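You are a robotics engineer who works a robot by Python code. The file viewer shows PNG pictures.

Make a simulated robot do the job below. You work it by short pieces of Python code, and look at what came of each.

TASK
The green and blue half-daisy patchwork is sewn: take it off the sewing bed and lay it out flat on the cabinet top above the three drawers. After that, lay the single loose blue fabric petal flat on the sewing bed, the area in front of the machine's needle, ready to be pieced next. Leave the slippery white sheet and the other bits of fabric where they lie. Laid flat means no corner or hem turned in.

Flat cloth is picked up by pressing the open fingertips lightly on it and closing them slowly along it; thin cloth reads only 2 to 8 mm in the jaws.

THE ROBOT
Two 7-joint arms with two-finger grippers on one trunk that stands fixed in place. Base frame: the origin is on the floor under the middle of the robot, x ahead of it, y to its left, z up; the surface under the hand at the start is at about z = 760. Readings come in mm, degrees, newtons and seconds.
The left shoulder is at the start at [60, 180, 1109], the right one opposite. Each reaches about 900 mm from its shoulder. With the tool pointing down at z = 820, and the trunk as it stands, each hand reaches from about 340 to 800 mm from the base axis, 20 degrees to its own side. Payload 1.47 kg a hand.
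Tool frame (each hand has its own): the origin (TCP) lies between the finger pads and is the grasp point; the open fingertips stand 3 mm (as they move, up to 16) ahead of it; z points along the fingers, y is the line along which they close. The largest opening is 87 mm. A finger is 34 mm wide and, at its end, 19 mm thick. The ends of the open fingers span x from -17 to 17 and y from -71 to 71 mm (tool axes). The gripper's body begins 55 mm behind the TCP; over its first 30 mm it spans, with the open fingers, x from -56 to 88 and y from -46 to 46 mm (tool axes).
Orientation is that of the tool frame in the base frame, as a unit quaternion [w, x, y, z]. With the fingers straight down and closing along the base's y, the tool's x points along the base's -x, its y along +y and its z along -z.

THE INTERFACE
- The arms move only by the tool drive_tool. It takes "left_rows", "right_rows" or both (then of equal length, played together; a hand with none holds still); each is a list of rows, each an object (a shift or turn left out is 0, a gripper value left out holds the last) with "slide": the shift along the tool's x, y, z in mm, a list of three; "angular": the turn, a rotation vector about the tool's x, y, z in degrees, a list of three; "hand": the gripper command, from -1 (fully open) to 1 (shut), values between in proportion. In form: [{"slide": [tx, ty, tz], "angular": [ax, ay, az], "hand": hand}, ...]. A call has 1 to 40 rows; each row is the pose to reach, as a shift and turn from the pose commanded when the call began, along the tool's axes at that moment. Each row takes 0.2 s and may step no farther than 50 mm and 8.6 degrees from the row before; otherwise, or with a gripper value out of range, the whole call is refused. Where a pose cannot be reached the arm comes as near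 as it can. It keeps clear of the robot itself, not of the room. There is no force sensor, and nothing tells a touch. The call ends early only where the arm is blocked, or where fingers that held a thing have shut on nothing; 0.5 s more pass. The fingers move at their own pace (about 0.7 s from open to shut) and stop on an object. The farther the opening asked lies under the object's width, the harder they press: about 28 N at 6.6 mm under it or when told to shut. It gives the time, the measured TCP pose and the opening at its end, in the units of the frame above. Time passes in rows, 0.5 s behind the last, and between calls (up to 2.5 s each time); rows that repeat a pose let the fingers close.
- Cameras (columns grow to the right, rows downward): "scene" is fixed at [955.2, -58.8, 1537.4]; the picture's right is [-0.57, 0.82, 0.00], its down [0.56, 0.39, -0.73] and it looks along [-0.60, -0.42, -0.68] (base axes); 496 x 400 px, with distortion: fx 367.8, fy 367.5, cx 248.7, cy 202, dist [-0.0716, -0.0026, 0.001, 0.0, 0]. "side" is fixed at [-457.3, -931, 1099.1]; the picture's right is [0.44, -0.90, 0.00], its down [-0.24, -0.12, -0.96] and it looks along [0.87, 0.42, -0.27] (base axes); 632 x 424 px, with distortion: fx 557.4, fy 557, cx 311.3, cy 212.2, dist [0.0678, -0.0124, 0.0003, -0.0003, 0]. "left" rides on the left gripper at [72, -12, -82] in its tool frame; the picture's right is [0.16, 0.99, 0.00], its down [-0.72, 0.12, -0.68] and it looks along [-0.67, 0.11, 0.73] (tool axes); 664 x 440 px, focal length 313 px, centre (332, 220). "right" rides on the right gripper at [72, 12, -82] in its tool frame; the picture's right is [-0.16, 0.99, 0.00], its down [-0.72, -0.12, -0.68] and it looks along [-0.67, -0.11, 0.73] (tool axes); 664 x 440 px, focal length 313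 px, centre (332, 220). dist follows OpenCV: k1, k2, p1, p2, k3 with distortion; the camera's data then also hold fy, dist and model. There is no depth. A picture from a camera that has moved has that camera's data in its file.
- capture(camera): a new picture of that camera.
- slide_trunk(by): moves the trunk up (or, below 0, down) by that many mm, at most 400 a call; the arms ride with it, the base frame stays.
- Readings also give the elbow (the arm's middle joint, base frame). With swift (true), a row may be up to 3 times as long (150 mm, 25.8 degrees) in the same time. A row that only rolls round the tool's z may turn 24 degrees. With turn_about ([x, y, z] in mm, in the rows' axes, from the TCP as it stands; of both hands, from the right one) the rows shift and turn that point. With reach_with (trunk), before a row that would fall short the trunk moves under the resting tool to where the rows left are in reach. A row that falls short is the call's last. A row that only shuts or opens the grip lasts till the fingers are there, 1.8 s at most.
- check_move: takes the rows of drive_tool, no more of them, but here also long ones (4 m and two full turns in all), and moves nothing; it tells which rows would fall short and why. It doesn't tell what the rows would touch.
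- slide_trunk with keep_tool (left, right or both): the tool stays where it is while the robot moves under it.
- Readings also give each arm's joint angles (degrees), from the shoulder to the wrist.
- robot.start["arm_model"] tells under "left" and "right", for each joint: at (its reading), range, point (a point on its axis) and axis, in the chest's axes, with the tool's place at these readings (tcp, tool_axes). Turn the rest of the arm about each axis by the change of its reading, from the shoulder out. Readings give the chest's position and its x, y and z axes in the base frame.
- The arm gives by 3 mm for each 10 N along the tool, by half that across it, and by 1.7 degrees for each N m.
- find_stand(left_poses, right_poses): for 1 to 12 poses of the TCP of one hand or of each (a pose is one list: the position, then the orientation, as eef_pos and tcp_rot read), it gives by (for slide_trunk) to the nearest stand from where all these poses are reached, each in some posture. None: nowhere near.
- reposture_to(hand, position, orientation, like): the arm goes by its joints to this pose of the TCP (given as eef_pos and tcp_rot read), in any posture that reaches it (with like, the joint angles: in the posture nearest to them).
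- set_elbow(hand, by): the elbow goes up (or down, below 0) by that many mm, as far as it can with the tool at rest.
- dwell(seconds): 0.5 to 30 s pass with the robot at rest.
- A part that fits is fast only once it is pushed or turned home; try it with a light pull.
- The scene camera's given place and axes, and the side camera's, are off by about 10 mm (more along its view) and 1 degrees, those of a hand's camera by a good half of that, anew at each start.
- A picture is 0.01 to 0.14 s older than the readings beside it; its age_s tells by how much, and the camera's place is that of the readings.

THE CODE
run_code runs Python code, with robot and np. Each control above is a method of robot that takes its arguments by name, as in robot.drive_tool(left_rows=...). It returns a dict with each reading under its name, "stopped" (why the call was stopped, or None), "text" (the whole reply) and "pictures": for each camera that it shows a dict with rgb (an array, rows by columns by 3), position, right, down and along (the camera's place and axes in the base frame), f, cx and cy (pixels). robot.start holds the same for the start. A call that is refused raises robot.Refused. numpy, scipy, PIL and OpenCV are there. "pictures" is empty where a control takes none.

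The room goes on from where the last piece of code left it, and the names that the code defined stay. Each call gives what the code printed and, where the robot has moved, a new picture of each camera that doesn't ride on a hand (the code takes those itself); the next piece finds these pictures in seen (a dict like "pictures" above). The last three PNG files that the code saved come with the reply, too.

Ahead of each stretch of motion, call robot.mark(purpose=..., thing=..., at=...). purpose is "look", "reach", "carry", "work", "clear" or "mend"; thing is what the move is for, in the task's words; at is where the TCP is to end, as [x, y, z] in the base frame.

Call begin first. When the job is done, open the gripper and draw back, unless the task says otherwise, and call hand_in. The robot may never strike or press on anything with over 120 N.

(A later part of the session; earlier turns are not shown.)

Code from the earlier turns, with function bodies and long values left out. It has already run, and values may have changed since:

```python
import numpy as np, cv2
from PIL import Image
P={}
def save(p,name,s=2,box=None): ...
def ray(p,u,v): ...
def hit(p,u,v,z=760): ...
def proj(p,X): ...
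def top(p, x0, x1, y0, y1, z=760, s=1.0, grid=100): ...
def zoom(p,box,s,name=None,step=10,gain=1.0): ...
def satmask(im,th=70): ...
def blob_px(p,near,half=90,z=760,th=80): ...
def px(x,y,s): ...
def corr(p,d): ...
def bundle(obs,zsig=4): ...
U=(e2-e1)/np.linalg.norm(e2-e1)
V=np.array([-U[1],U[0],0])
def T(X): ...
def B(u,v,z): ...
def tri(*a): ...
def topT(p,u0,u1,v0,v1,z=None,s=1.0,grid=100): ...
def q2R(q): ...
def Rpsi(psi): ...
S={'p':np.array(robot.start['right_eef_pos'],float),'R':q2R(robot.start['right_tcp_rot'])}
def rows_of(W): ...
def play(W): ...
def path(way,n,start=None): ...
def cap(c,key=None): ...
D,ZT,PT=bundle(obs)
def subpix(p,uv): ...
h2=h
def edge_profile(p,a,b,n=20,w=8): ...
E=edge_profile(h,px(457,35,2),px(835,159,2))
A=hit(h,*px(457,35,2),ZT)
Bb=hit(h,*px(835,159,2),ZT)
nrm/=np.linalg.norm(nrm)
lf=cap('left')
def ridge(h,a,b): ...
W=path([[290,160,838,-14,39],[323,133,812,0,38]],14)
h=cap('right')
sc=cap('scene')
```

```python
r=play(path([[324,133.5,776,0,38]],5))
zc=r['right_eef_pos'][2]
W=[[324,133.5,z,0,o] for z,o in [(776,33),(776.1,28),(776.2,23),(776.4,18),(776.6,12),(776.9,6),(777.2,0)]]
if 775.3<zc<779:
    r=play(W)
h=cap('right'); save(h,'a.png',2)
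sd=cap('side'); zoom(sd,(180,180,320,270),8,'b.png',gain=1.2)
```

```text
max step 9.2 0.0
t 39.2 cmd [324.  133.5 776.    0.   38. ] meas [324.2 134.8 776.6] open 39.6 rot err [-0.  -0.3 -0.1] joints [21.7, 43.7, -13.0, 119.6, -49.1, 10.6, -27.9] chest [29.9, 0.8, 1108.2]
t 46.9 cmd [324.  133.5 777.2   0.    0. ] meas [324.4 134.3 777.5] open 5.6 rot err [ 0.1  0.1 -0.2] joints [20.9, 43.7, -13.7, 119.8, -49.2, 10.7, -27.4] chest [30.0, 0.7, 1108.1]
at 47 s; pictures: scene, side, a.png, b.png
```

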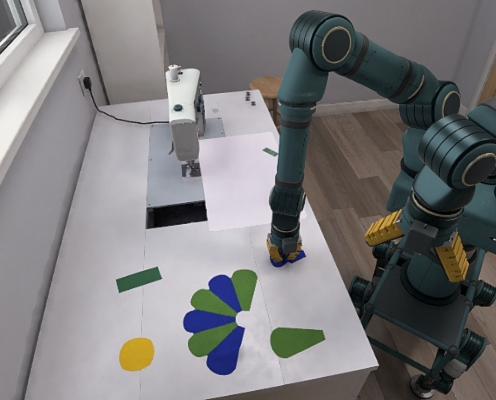

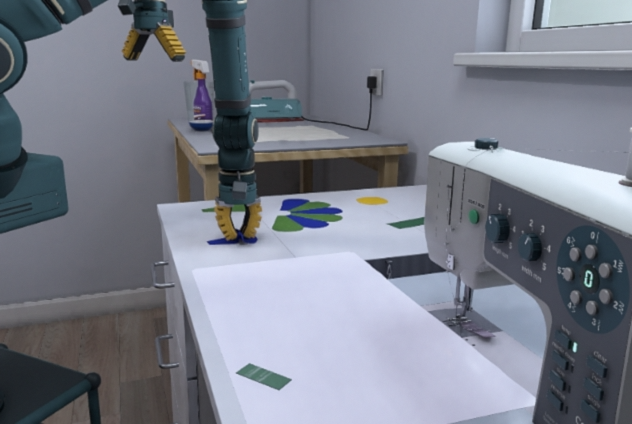

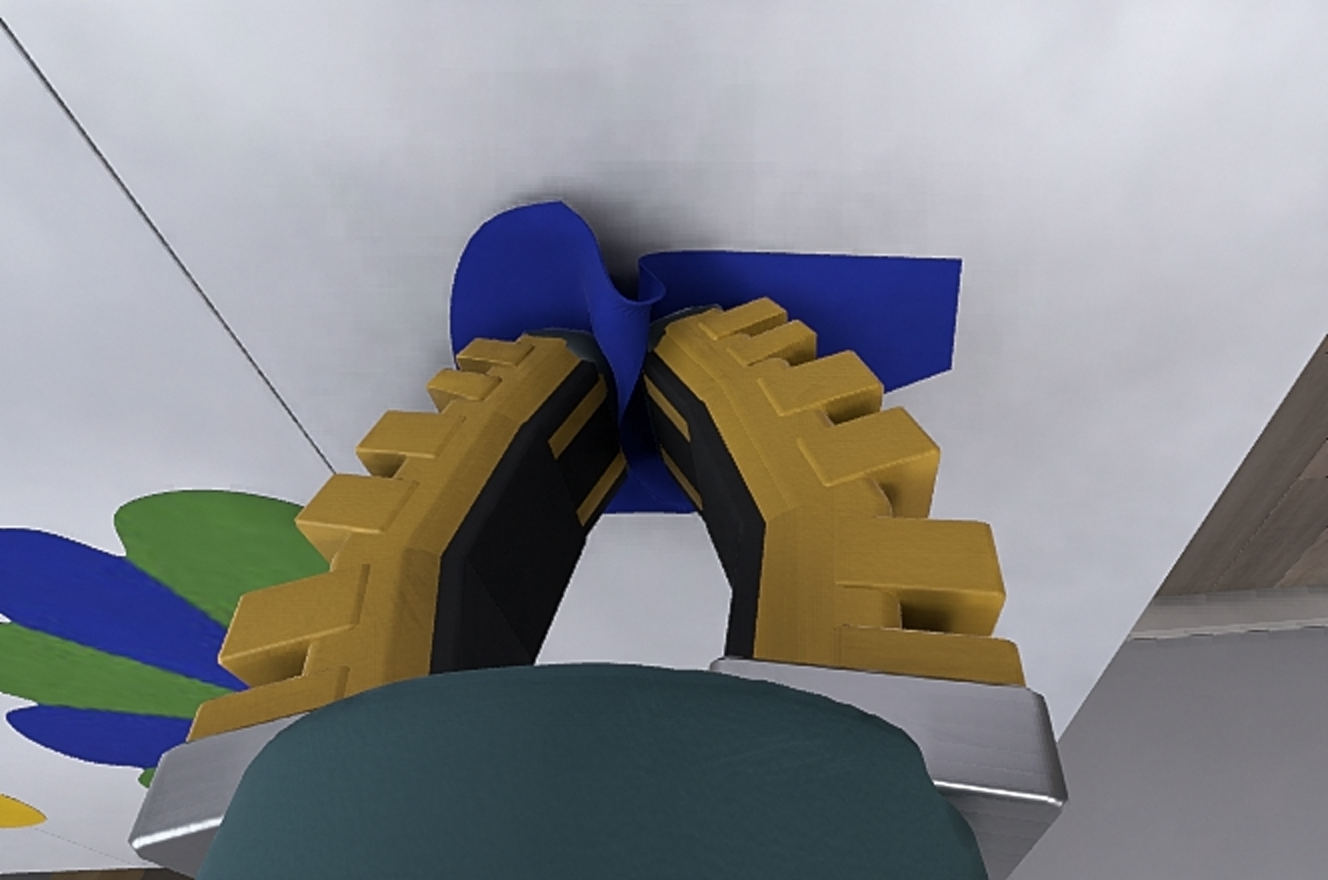

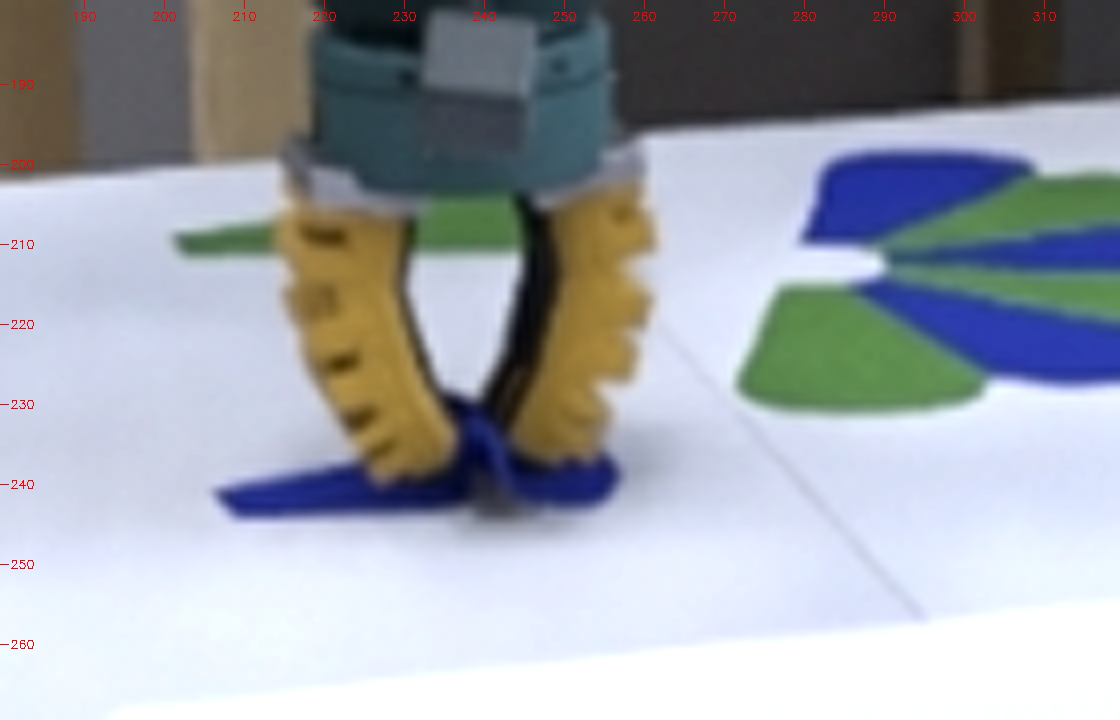

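```python
robot.mark(purpose='carry',thing='loose blue fabric petal',at=[float(a) for a in B(745,214,777)])
W=path([[330,134,835,0,0],[420,138,880,0,0],[660,150,880,0,0],[745,155,858,0,0]],17)
print(robot.check_move(right_rows=rows_of(list(W)+[[745,232,776,0,0]]))['text'])
r=play(W)
h=cap('right'); save(h,'a.png',2)
sd=cap('side'); zoom(sd,(260,200,480,370),5,'b.png',gain=1.2)
print(r['right_elbow'],T(r['right_elbow']))
```

```text
max step 42.0 0.0
every row is in reach
STOPPED clock: 49.0
left_eef_pos: [531.9, -77.1, 1091.5]
left_tcp_rot: [-0.001, 0.0, 1.0, 0.0]
left_grip_width: 86.5
left_joint angles: [-37.4, 41.4, -7.3, 85.9, -13.5, 64.2, 38.6]
left_elbow: [276.4, 112.7, 1400.5]
right_eef_pos: [298.4, -485.8, 880.9]
right_tcp_rot: [-0.001, -0.385, 0.923, -0.001]
right_grip_width: 0.0
right_joint angles: [52.3, 20.4, 0.9, 125.2, -35.3, 22.4, -65.4]
right_elbow: [161.7, -414.4, 1372.8]
right joints allow a turn about the tool's z of: [330.0, -130.0]
trunk travel left (down, up): [-108.0, 122.0]
chest position: [30.4, 0.9, 1108.1]
chest axes: [[1.0, -0.0001, -0.0004], [0.0001, 1.0, -0.0002], [0.0004, 0.0002, 1.0]]
stopped in row 9 (right hand): the held thing left the tool; the commanded pose is now the measured one
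t 49.0 cmd [745. 155. 858.   0.   0.] meas [486.7 142.4 880.9] open 0.0 rot err [ 0.1  0.1 -0.1] joints [52.3, 20.4, 0.9, 125.2, -35.3, 22.4, -65.4] chest [30.4, 0.9, 1108.1]
[161.7, -414.4, 1372.8] [ 532.3   -4.9 1372.8]
at 49 s; pictures: scene, side, a.png, b.png
```

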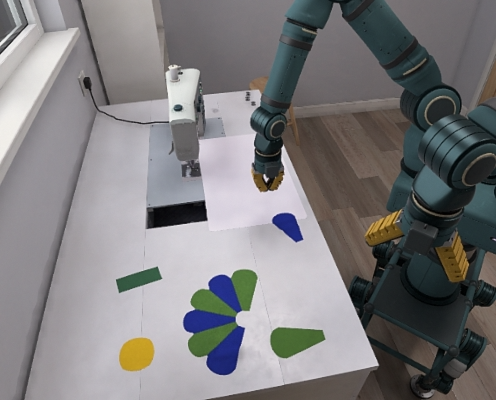

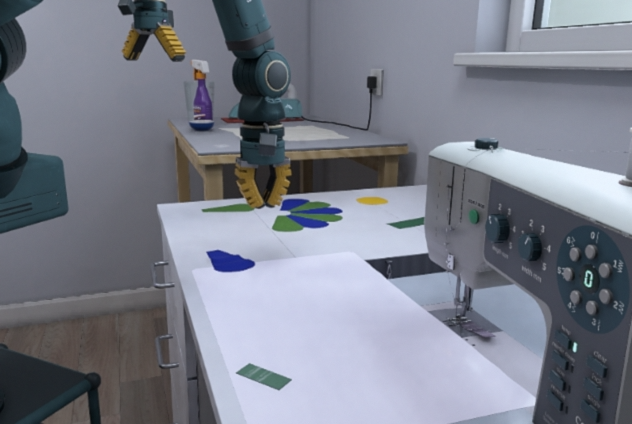

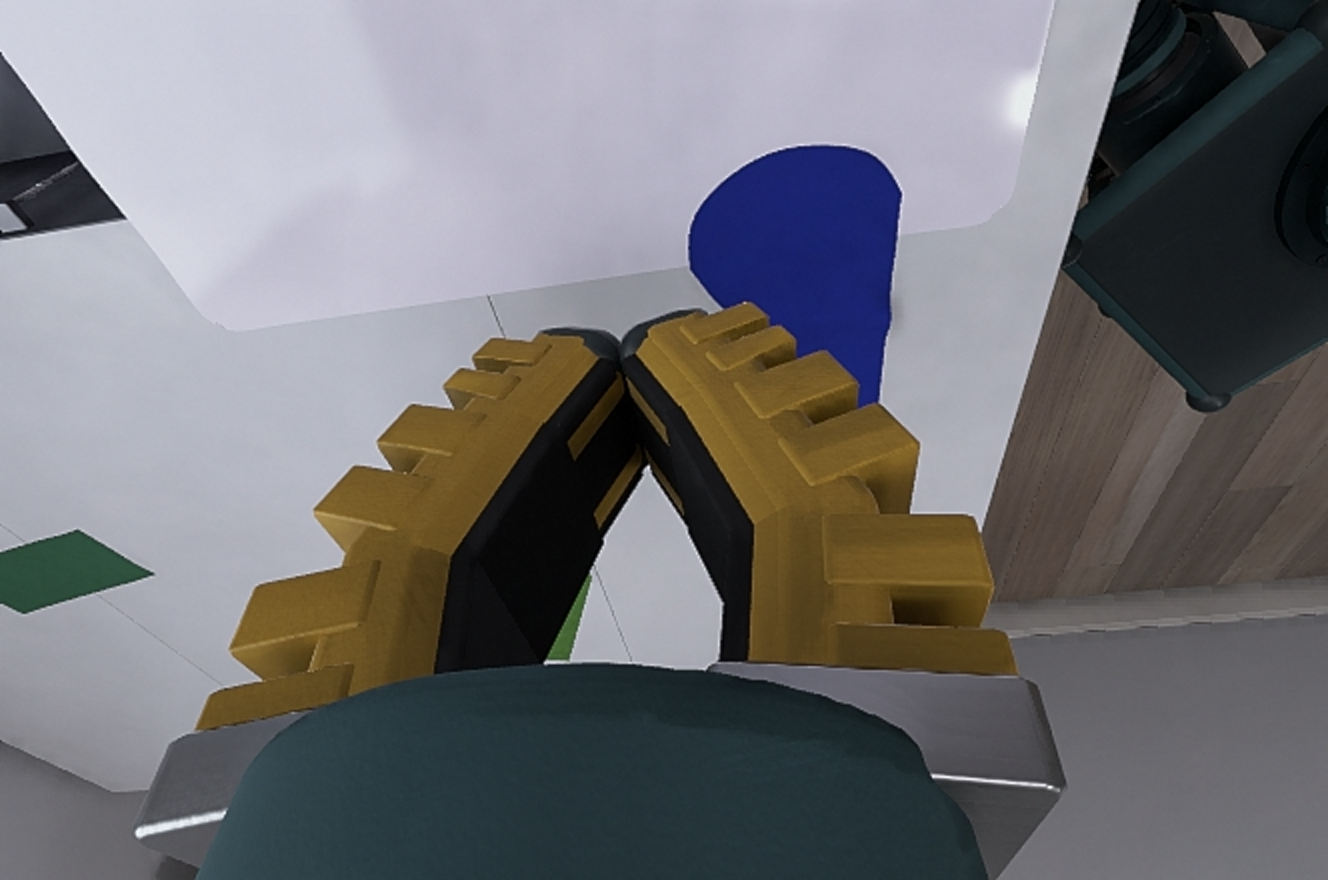

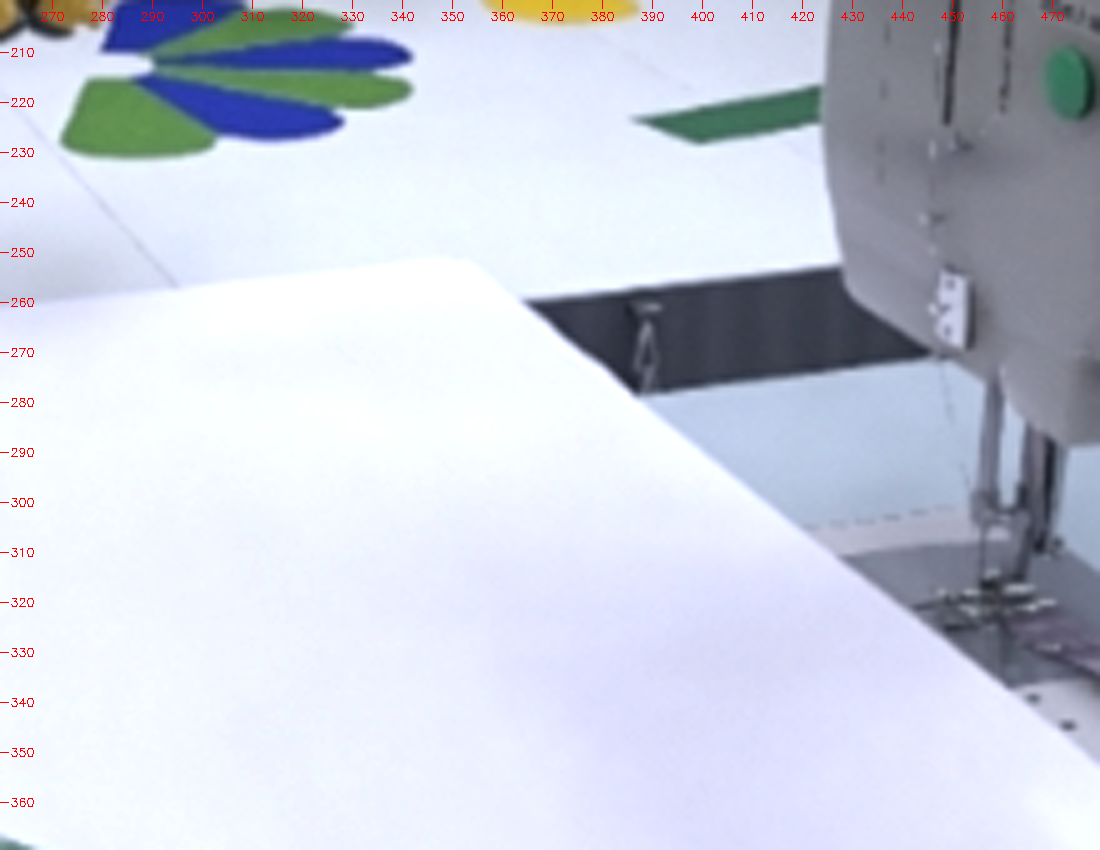

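```python
def resync(r,op):
    S['p']=np.array(r['right_eef_pos'],float); S['R']=q2R(r['right_tcp_rot']); x=S['R'][:,0]
    S['w']=np.r_[T(S['p']),np.degrees(np.arctan2(x@V,x@U)),op]
resync(r,0); print(S['w'])
sc=cap('scene')
Image.fromarray(np.hstack([topT(c,340,540,0,180,s=3,grid=50) for c in (h,sc,sd)])).save('a.png')
zoom(sd,(185,235,275,290),12,'b.png',gain=1.3)
zoom(sc,(255,198,320,255),15,'c.png',gain=1.3)
```

```text
[486.7 142.4 880.9   0.1   0. ]
at 49 s; pictures: a.png, b.png, c.png
```

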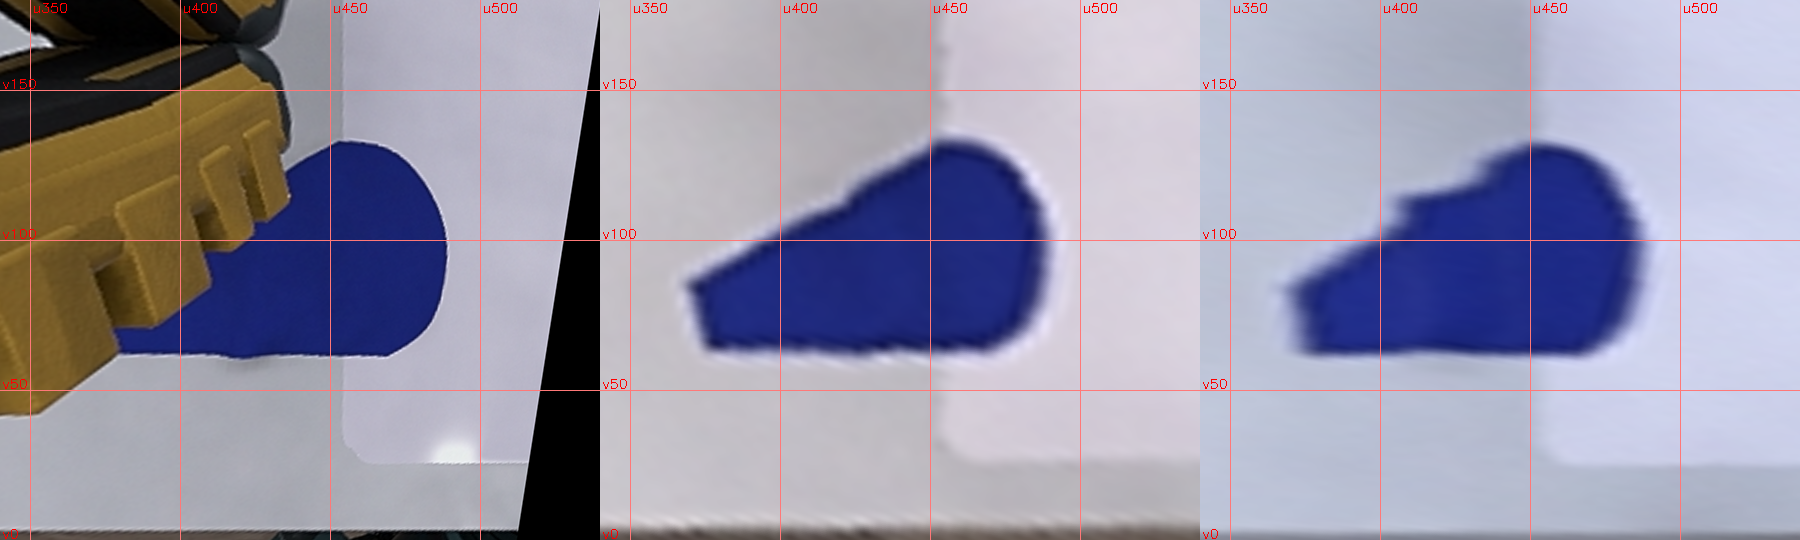

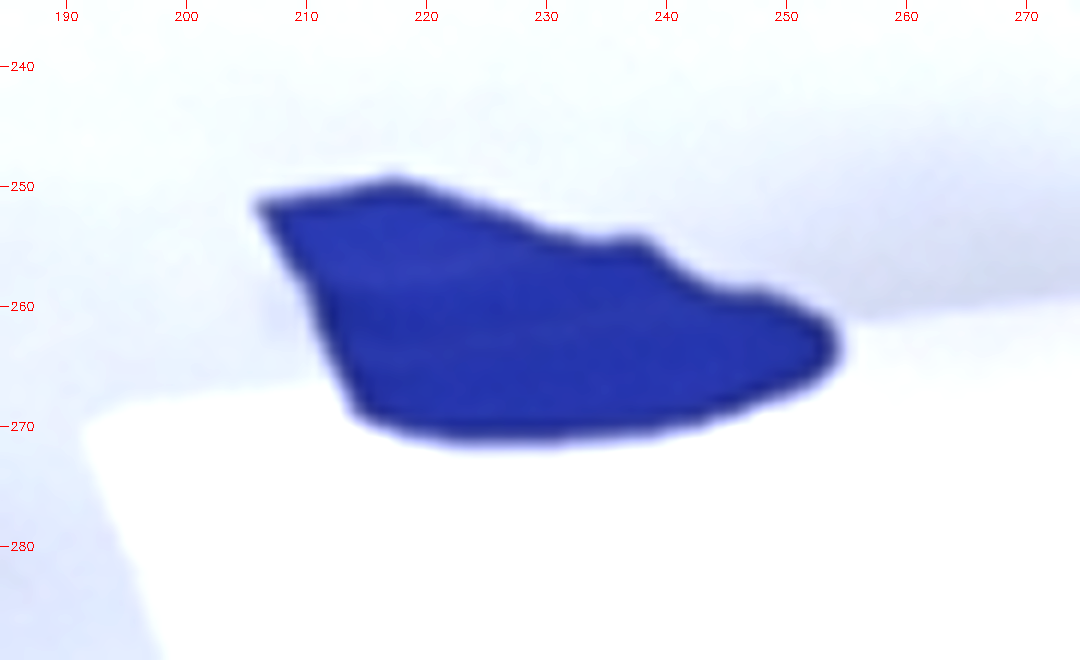

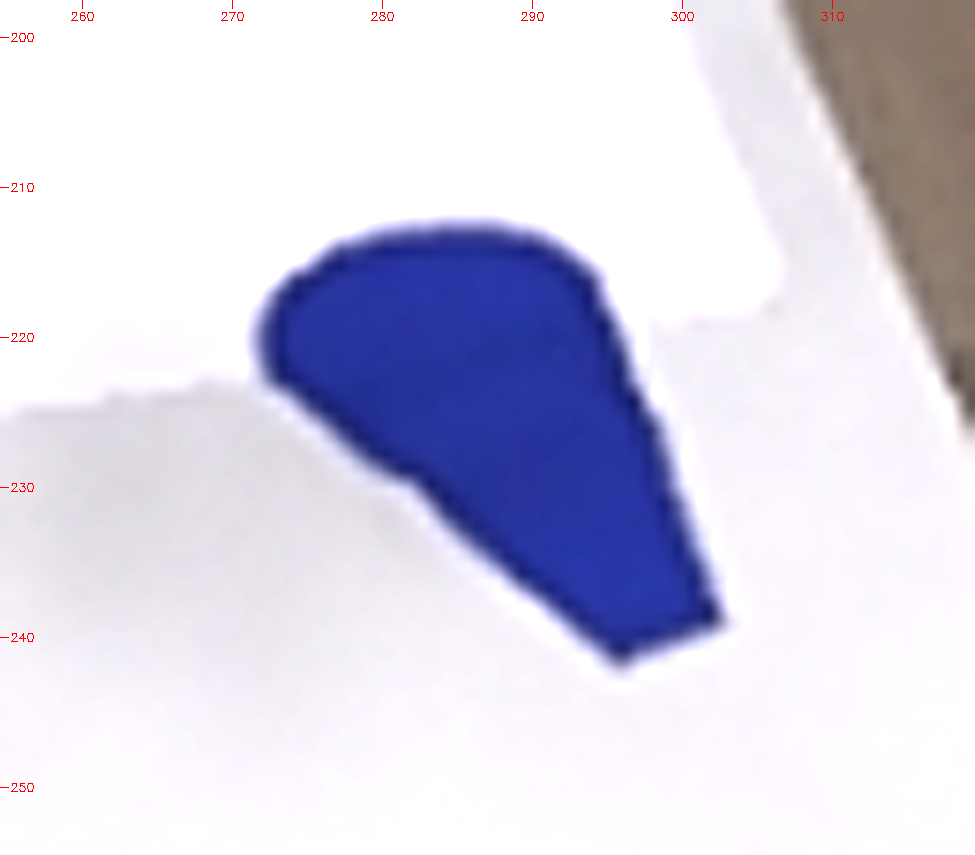

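```python
print('colour before/after',P['scene']['rgb'][254:261,274:286].mean((0,1)),sc['rgb'][217:224,279:291].mean((0,1)),P['side']['rgb'][237:241,235:252].mean((0,1)),sd['rgb'][262:267,222:242].mean((0,1)))
robot.mark(purpose='mend',thing='loose blue fabric petal',at=[float(a) for a in B(420,86,776)])
W=path([[428,92,825,-64,46],[420,86,800,-75.5,46]],12)
print(robot.check_move(right_rows=rows_of(list(W)+[[420,86,773,-75.5,46]]))['text'])
r=play(W)
h=cap('right'); save(h,'a.png',2)
Image.fromarray(topT(h,340,520,20,180,s=5,grid=50)).save('b.png')
```

```text
colour before/after [ 33.   44.2 133.6] [ 30.   40.7 123.4] [ 34.2  46.6 141.4] [ 29.9  42.2 133.8]
max step 15.1 8.0
every row is in reach
t 51.7 cmd [420.   86.  800.  -75.5  46. ] meas [421.8  85.6 800.2] open 47.9 rot err [ 0.   0.1 -0.3] joints [22.4, 36.3, -25.8, 133.1, -16.3, -0.2, 4.4] chest [30.1, 0.6, 1108.1]
at 52 s; pictures: scene, side, a.png, b.png
```

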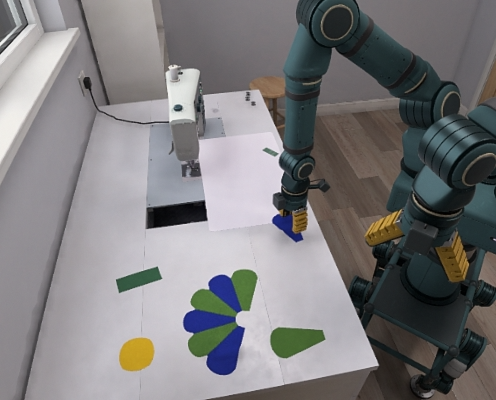

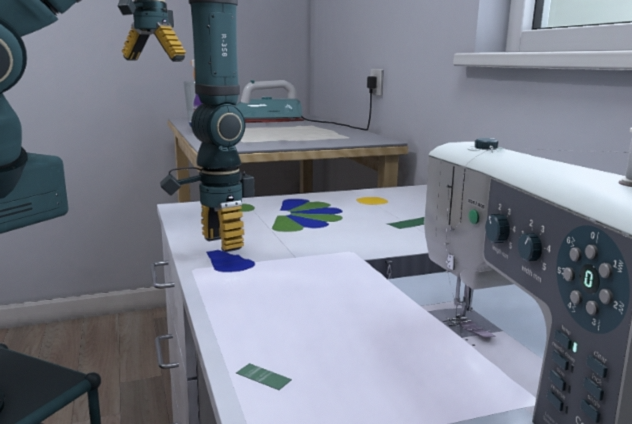

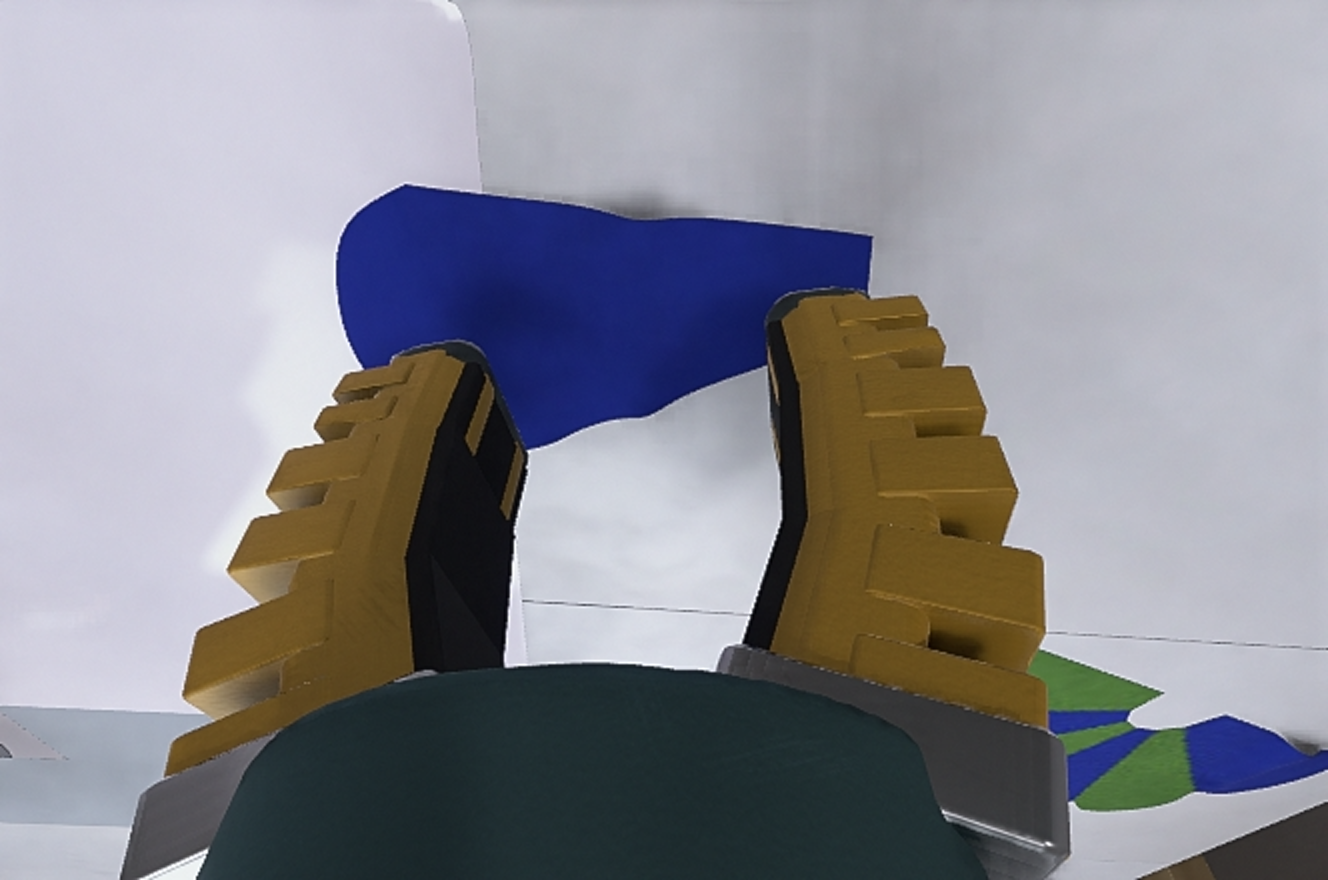

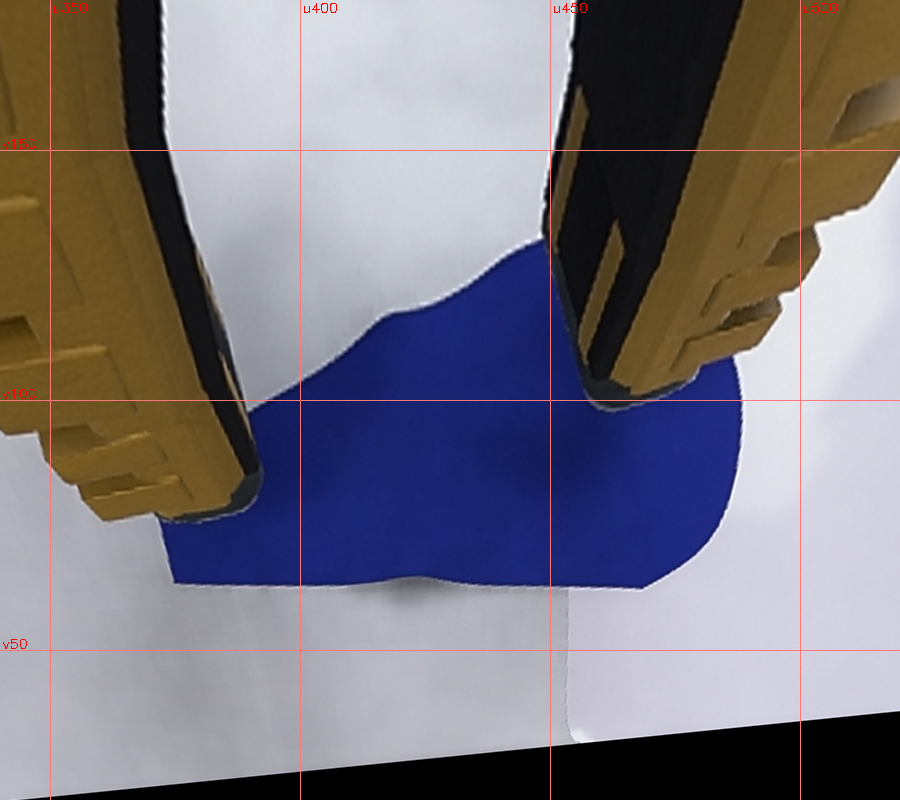

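```python
r=play(path([[419,87,773,-75.5,46]],5))
zc=r['right_eef_pos'][2]
z0=float(np.clip(zc-3.2,771.5,774.5))
W=[[419,87,z0,-75.5,o] for o in (39,32,25,18,12,6,0)]
r=play(W)
h=cap('right'); save(h,'a.png',2)
zoom(h,(230,80,420,280),5,'c.png',gain=2)
sd=cap('side'); zoom(sd,(170,205,290,290),9,'b.png',gain=1.2)
```

```text
max step 6.9 0.0
t 53.3 cmd [419.   87.  773.  -75.5  46. ] meas [419.2  87.2 776.4] open 47.0 rot err [ 0.3  0.1 -0. ] joints [23.7, 40.8, -24.9, 131.1, -15.7, -2.7, 4.8] chest [29.6, 1.2, 1108.2]
t 60.7 cmd [419.   87.  773.2 -75.5   0. ] meas [418.2  86.5 774.9] open 6.0 rot err [-0.2  0.2 -0. ] joints [24.4, 40.8, -24.2, 131.0, -15.8, -2.6, 4.8] chest [29.9, 0.8, 1108.1]
at 61 s; pictures: scene, side, a.png, c.png, b.png
```

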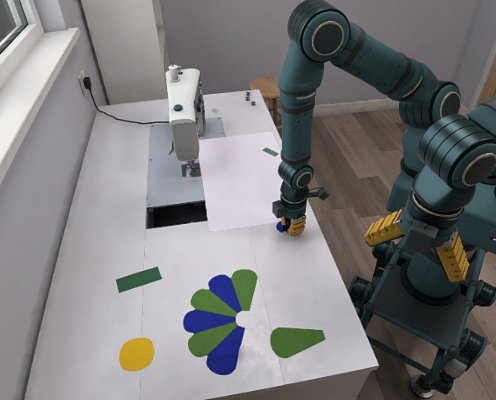

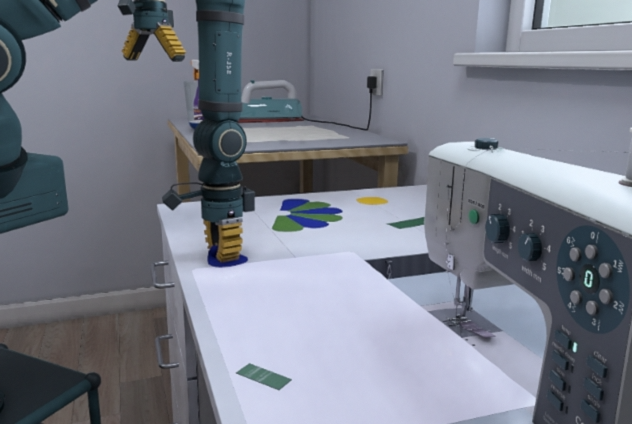

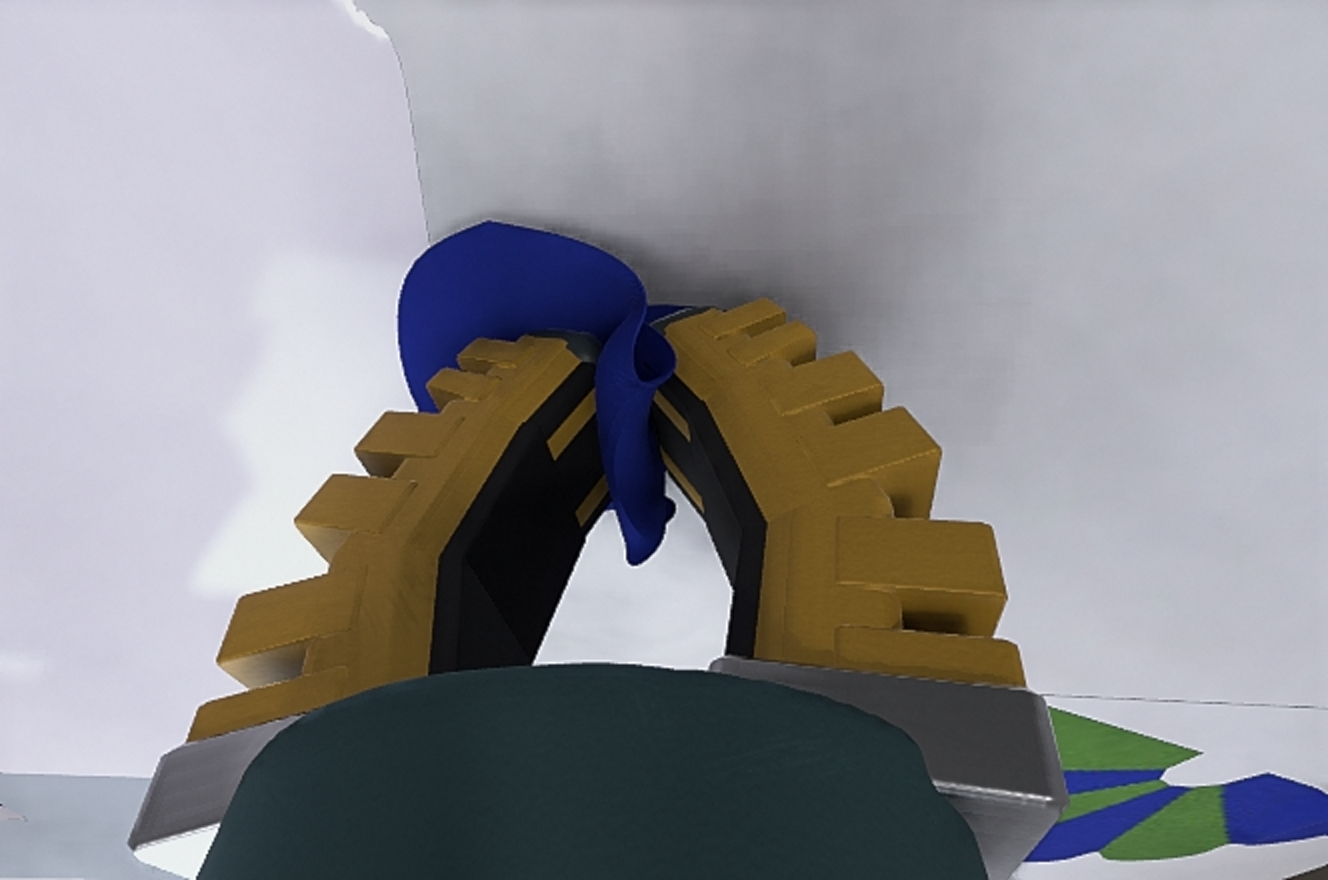

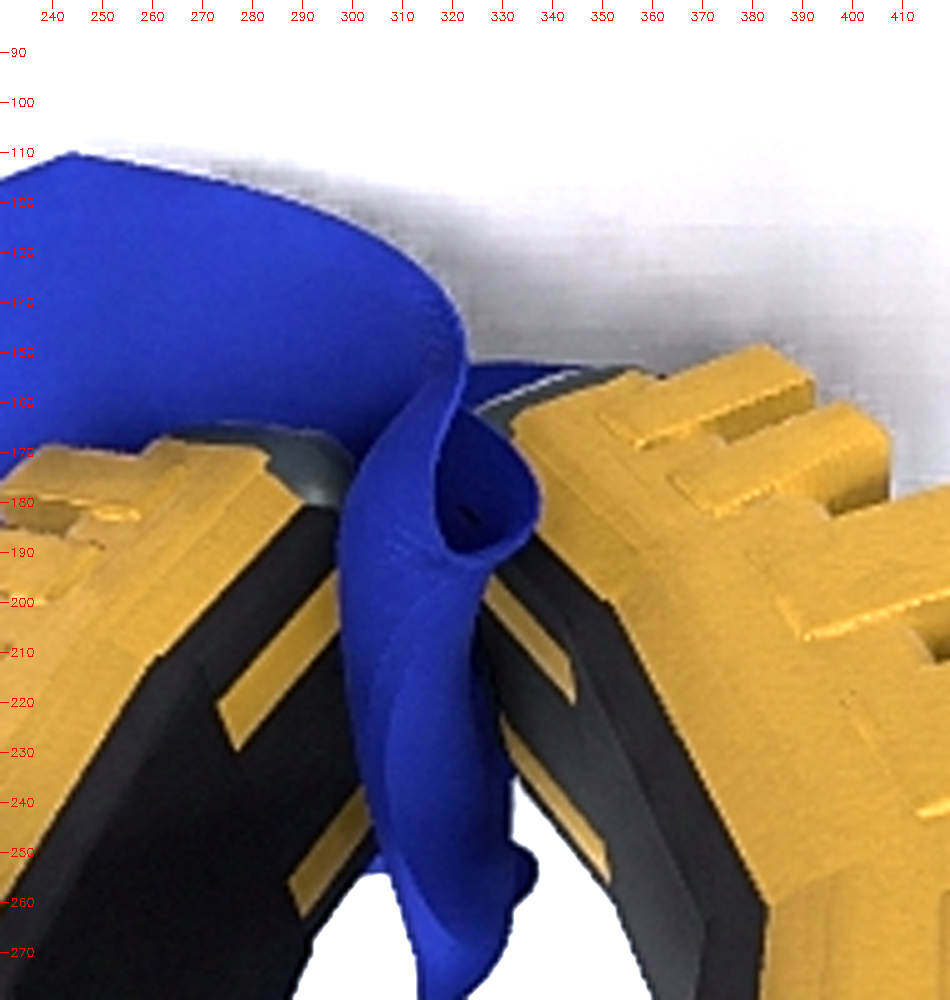

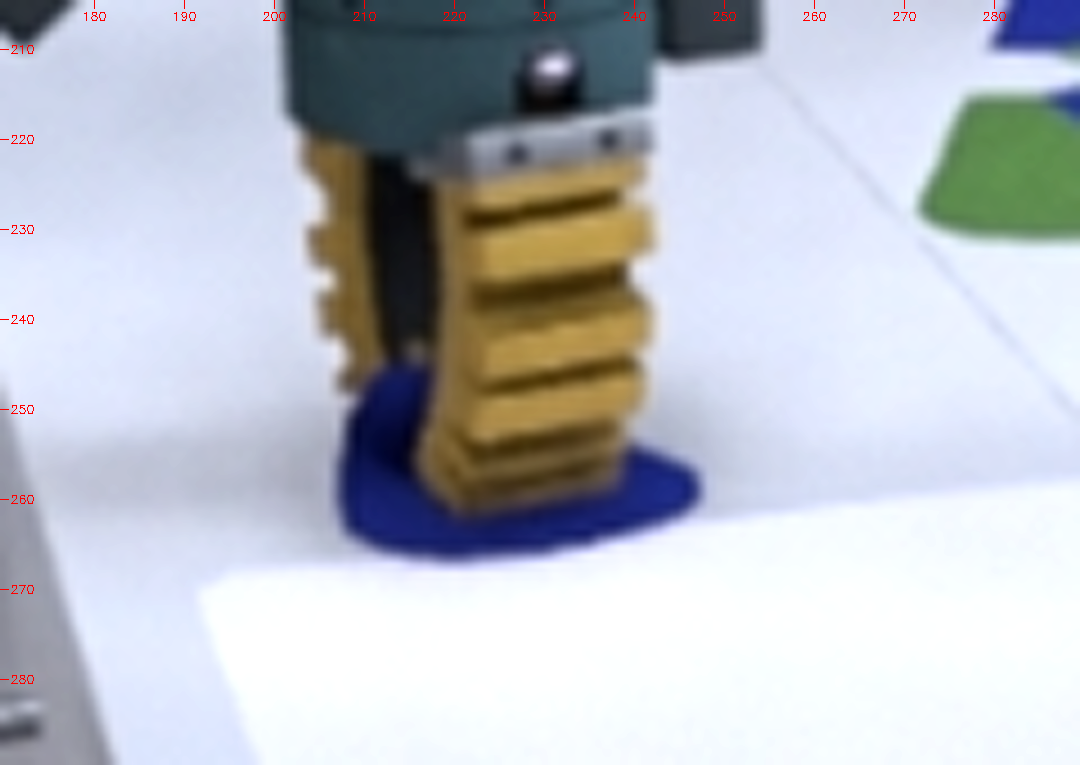

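```python
robot.mark(purpose='carry',thing='loose blue fabric petal',at=[float(a) for a in B(745,200,777)])
r=play(path([[420,88,805,-75.5,0],[428,92,835,-73,0]],6))
h=cap('right'); save(h,'a.png',2)
sd=cap('side'); zoom(sd,(170,185,290,290),8,'b.png',gain=1.2)
```

```text
max step 13.4 1.3
t 62.3 cmd [428.  92. 835. -73.   0.] meas [430.3  92.  834.2] open 6.0 rot err [-0.3  0.1 -0. ] joints [22.4, 29.5, -26.0, 133.9, -18.2, 5.4, 1.8] chest [29.9, 0.6, 1108.1]
at 62 s; pictures: scene, side, a.png, b.png
```

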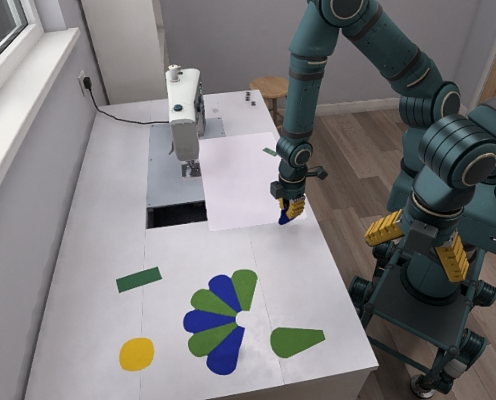

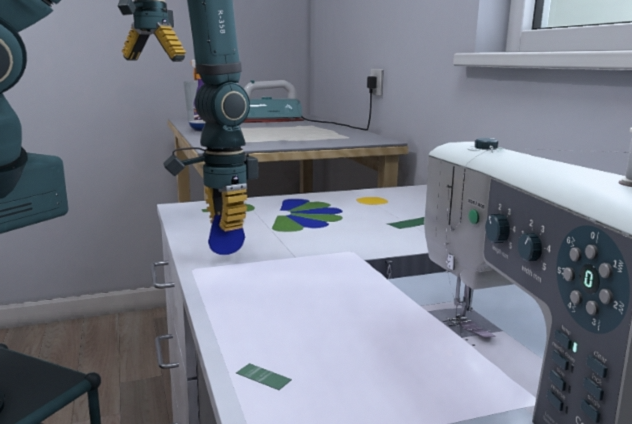

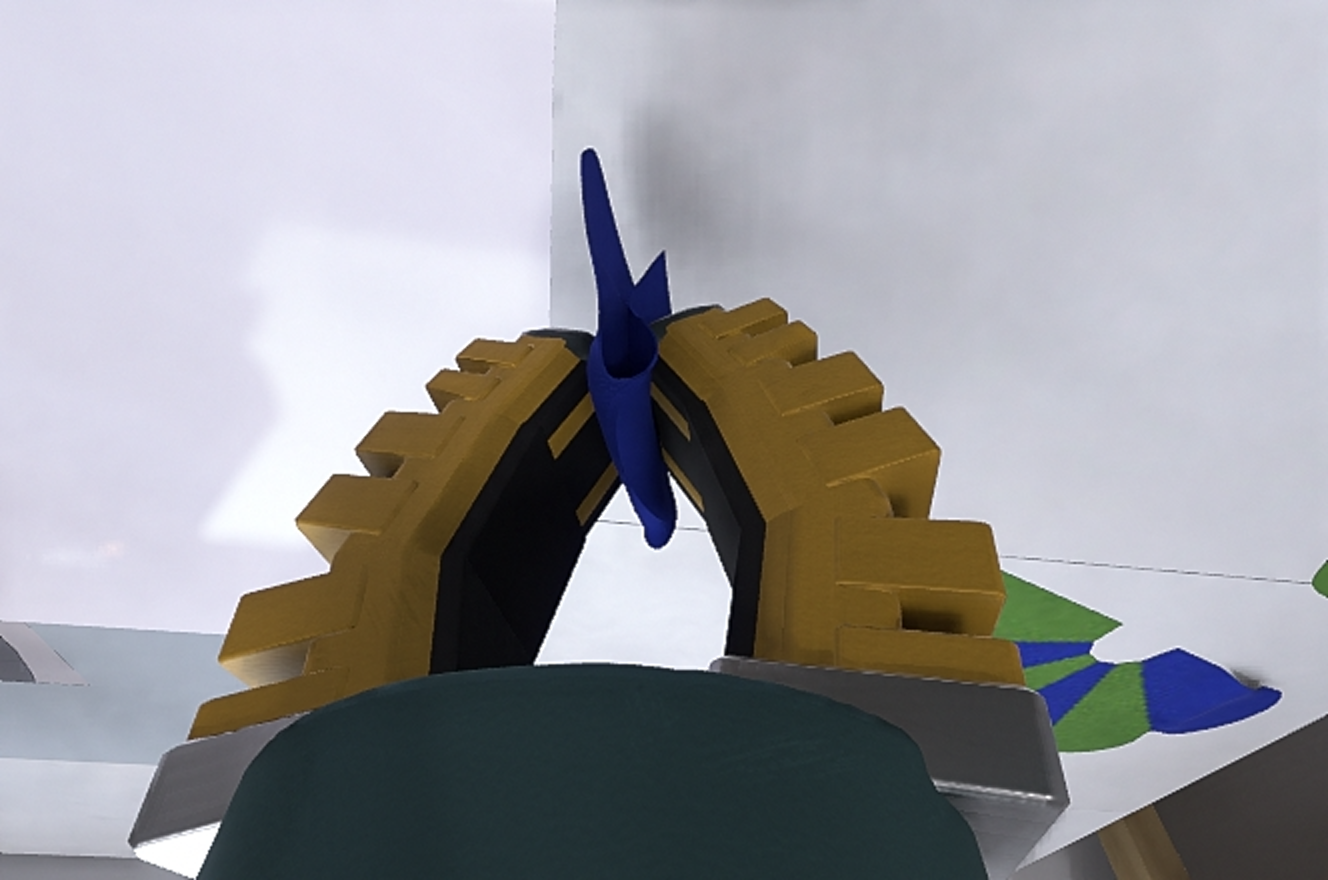

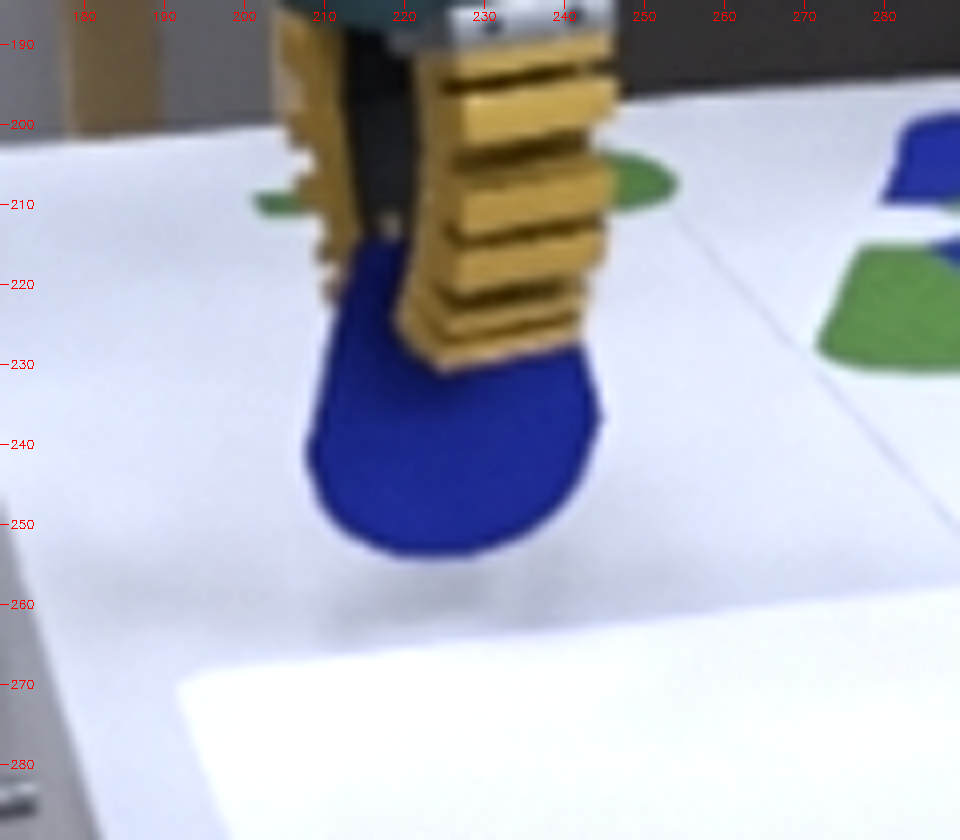

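```python
W=path([[560,155,840,-40,0],[700,220,838,-5,0],[744,230,830,0,0]],15)
W2=path([[746,213,810,0,0],[746,194,797,0,0]],5,start=W[-1])
W=np.vstack([W,W2])
print(robot.check_move(right_rows=rows_of(W))['text'])
r=play(W)
h=cap('right'); save(h,'a.png',2)
sd=cap('side'); zoom(sd,(290,230,480,370),6,'b.png',gain=1.2)
```

```text
max step 29.9 7.3
max step 12.7 0.0
every row is in reach
t 66.9 cmd [746. 194. 797.   0.   0.] meas [746.1 193.3 798.6] open 6.0 rot err [-0.1 -0.3 -0.2] joints [93.3, 41.0, 19.1, 90.1, -28.8, 33.5, -104.5] chest [30.0, 0.7, 1108.1]
at 67 s; pictures: scene, side, a.png, b.png
```

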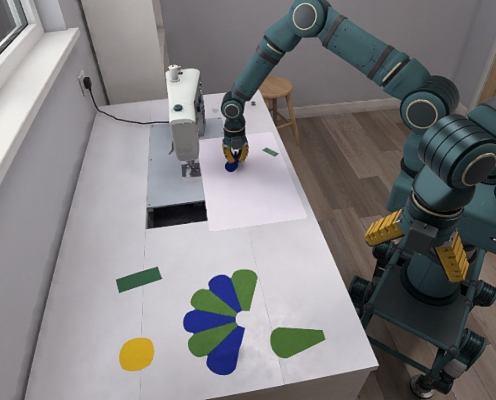

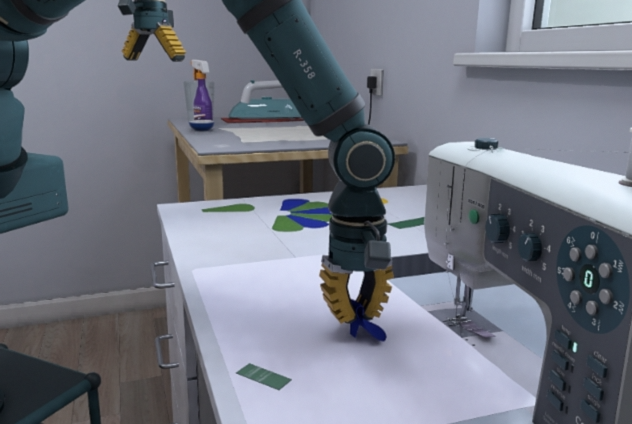

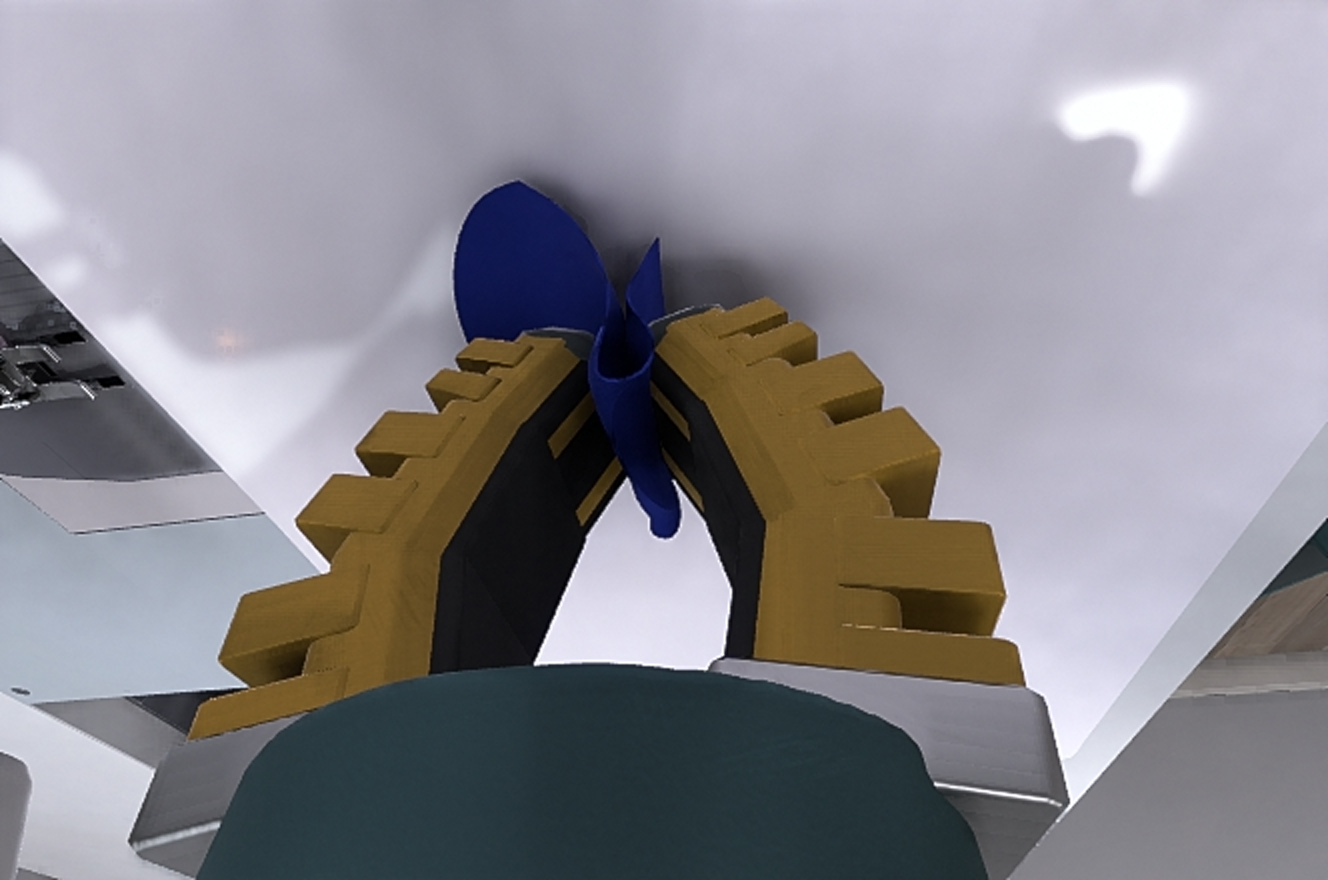

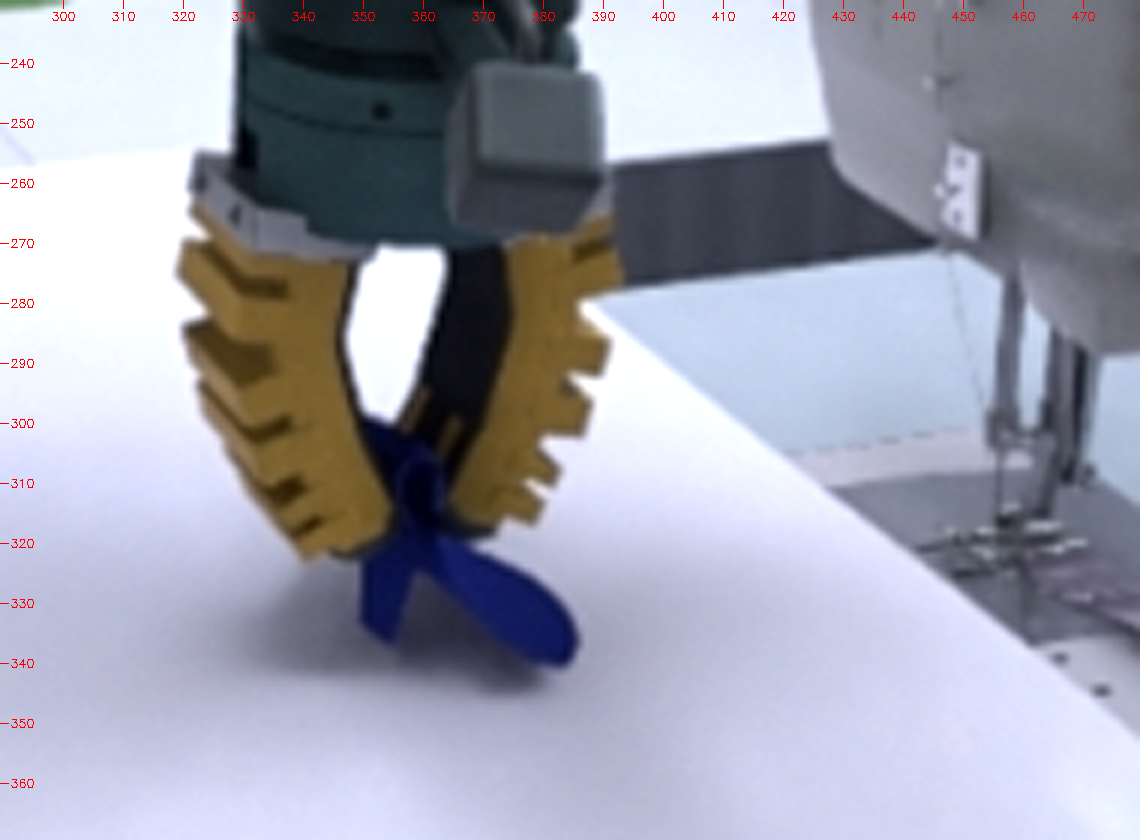

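```python
r=play(path([[746,198,790,0,0],[746,204,774,0,0]],5))
h=cap('right'); save(h,'a.png',2)
sd=cap('side'); zoom(sd,(290,250,480,380),6,'b.png',gain=1.2)
```

```text
max step 6.5 0.0
t 68.5 cmd [746. 204. 774.   0.   0.] meas [747.1 204.3 775.5] open 6.0 rot err [-0.1 -0.3 -0.2] joints [91.7, 44.9, 18.1, 86.4, -29.4, 33.4, -103.9] chest [29.9, 0.9, 1108.2]
at 69 s; pictures: scene, side, a.png, b.png
```

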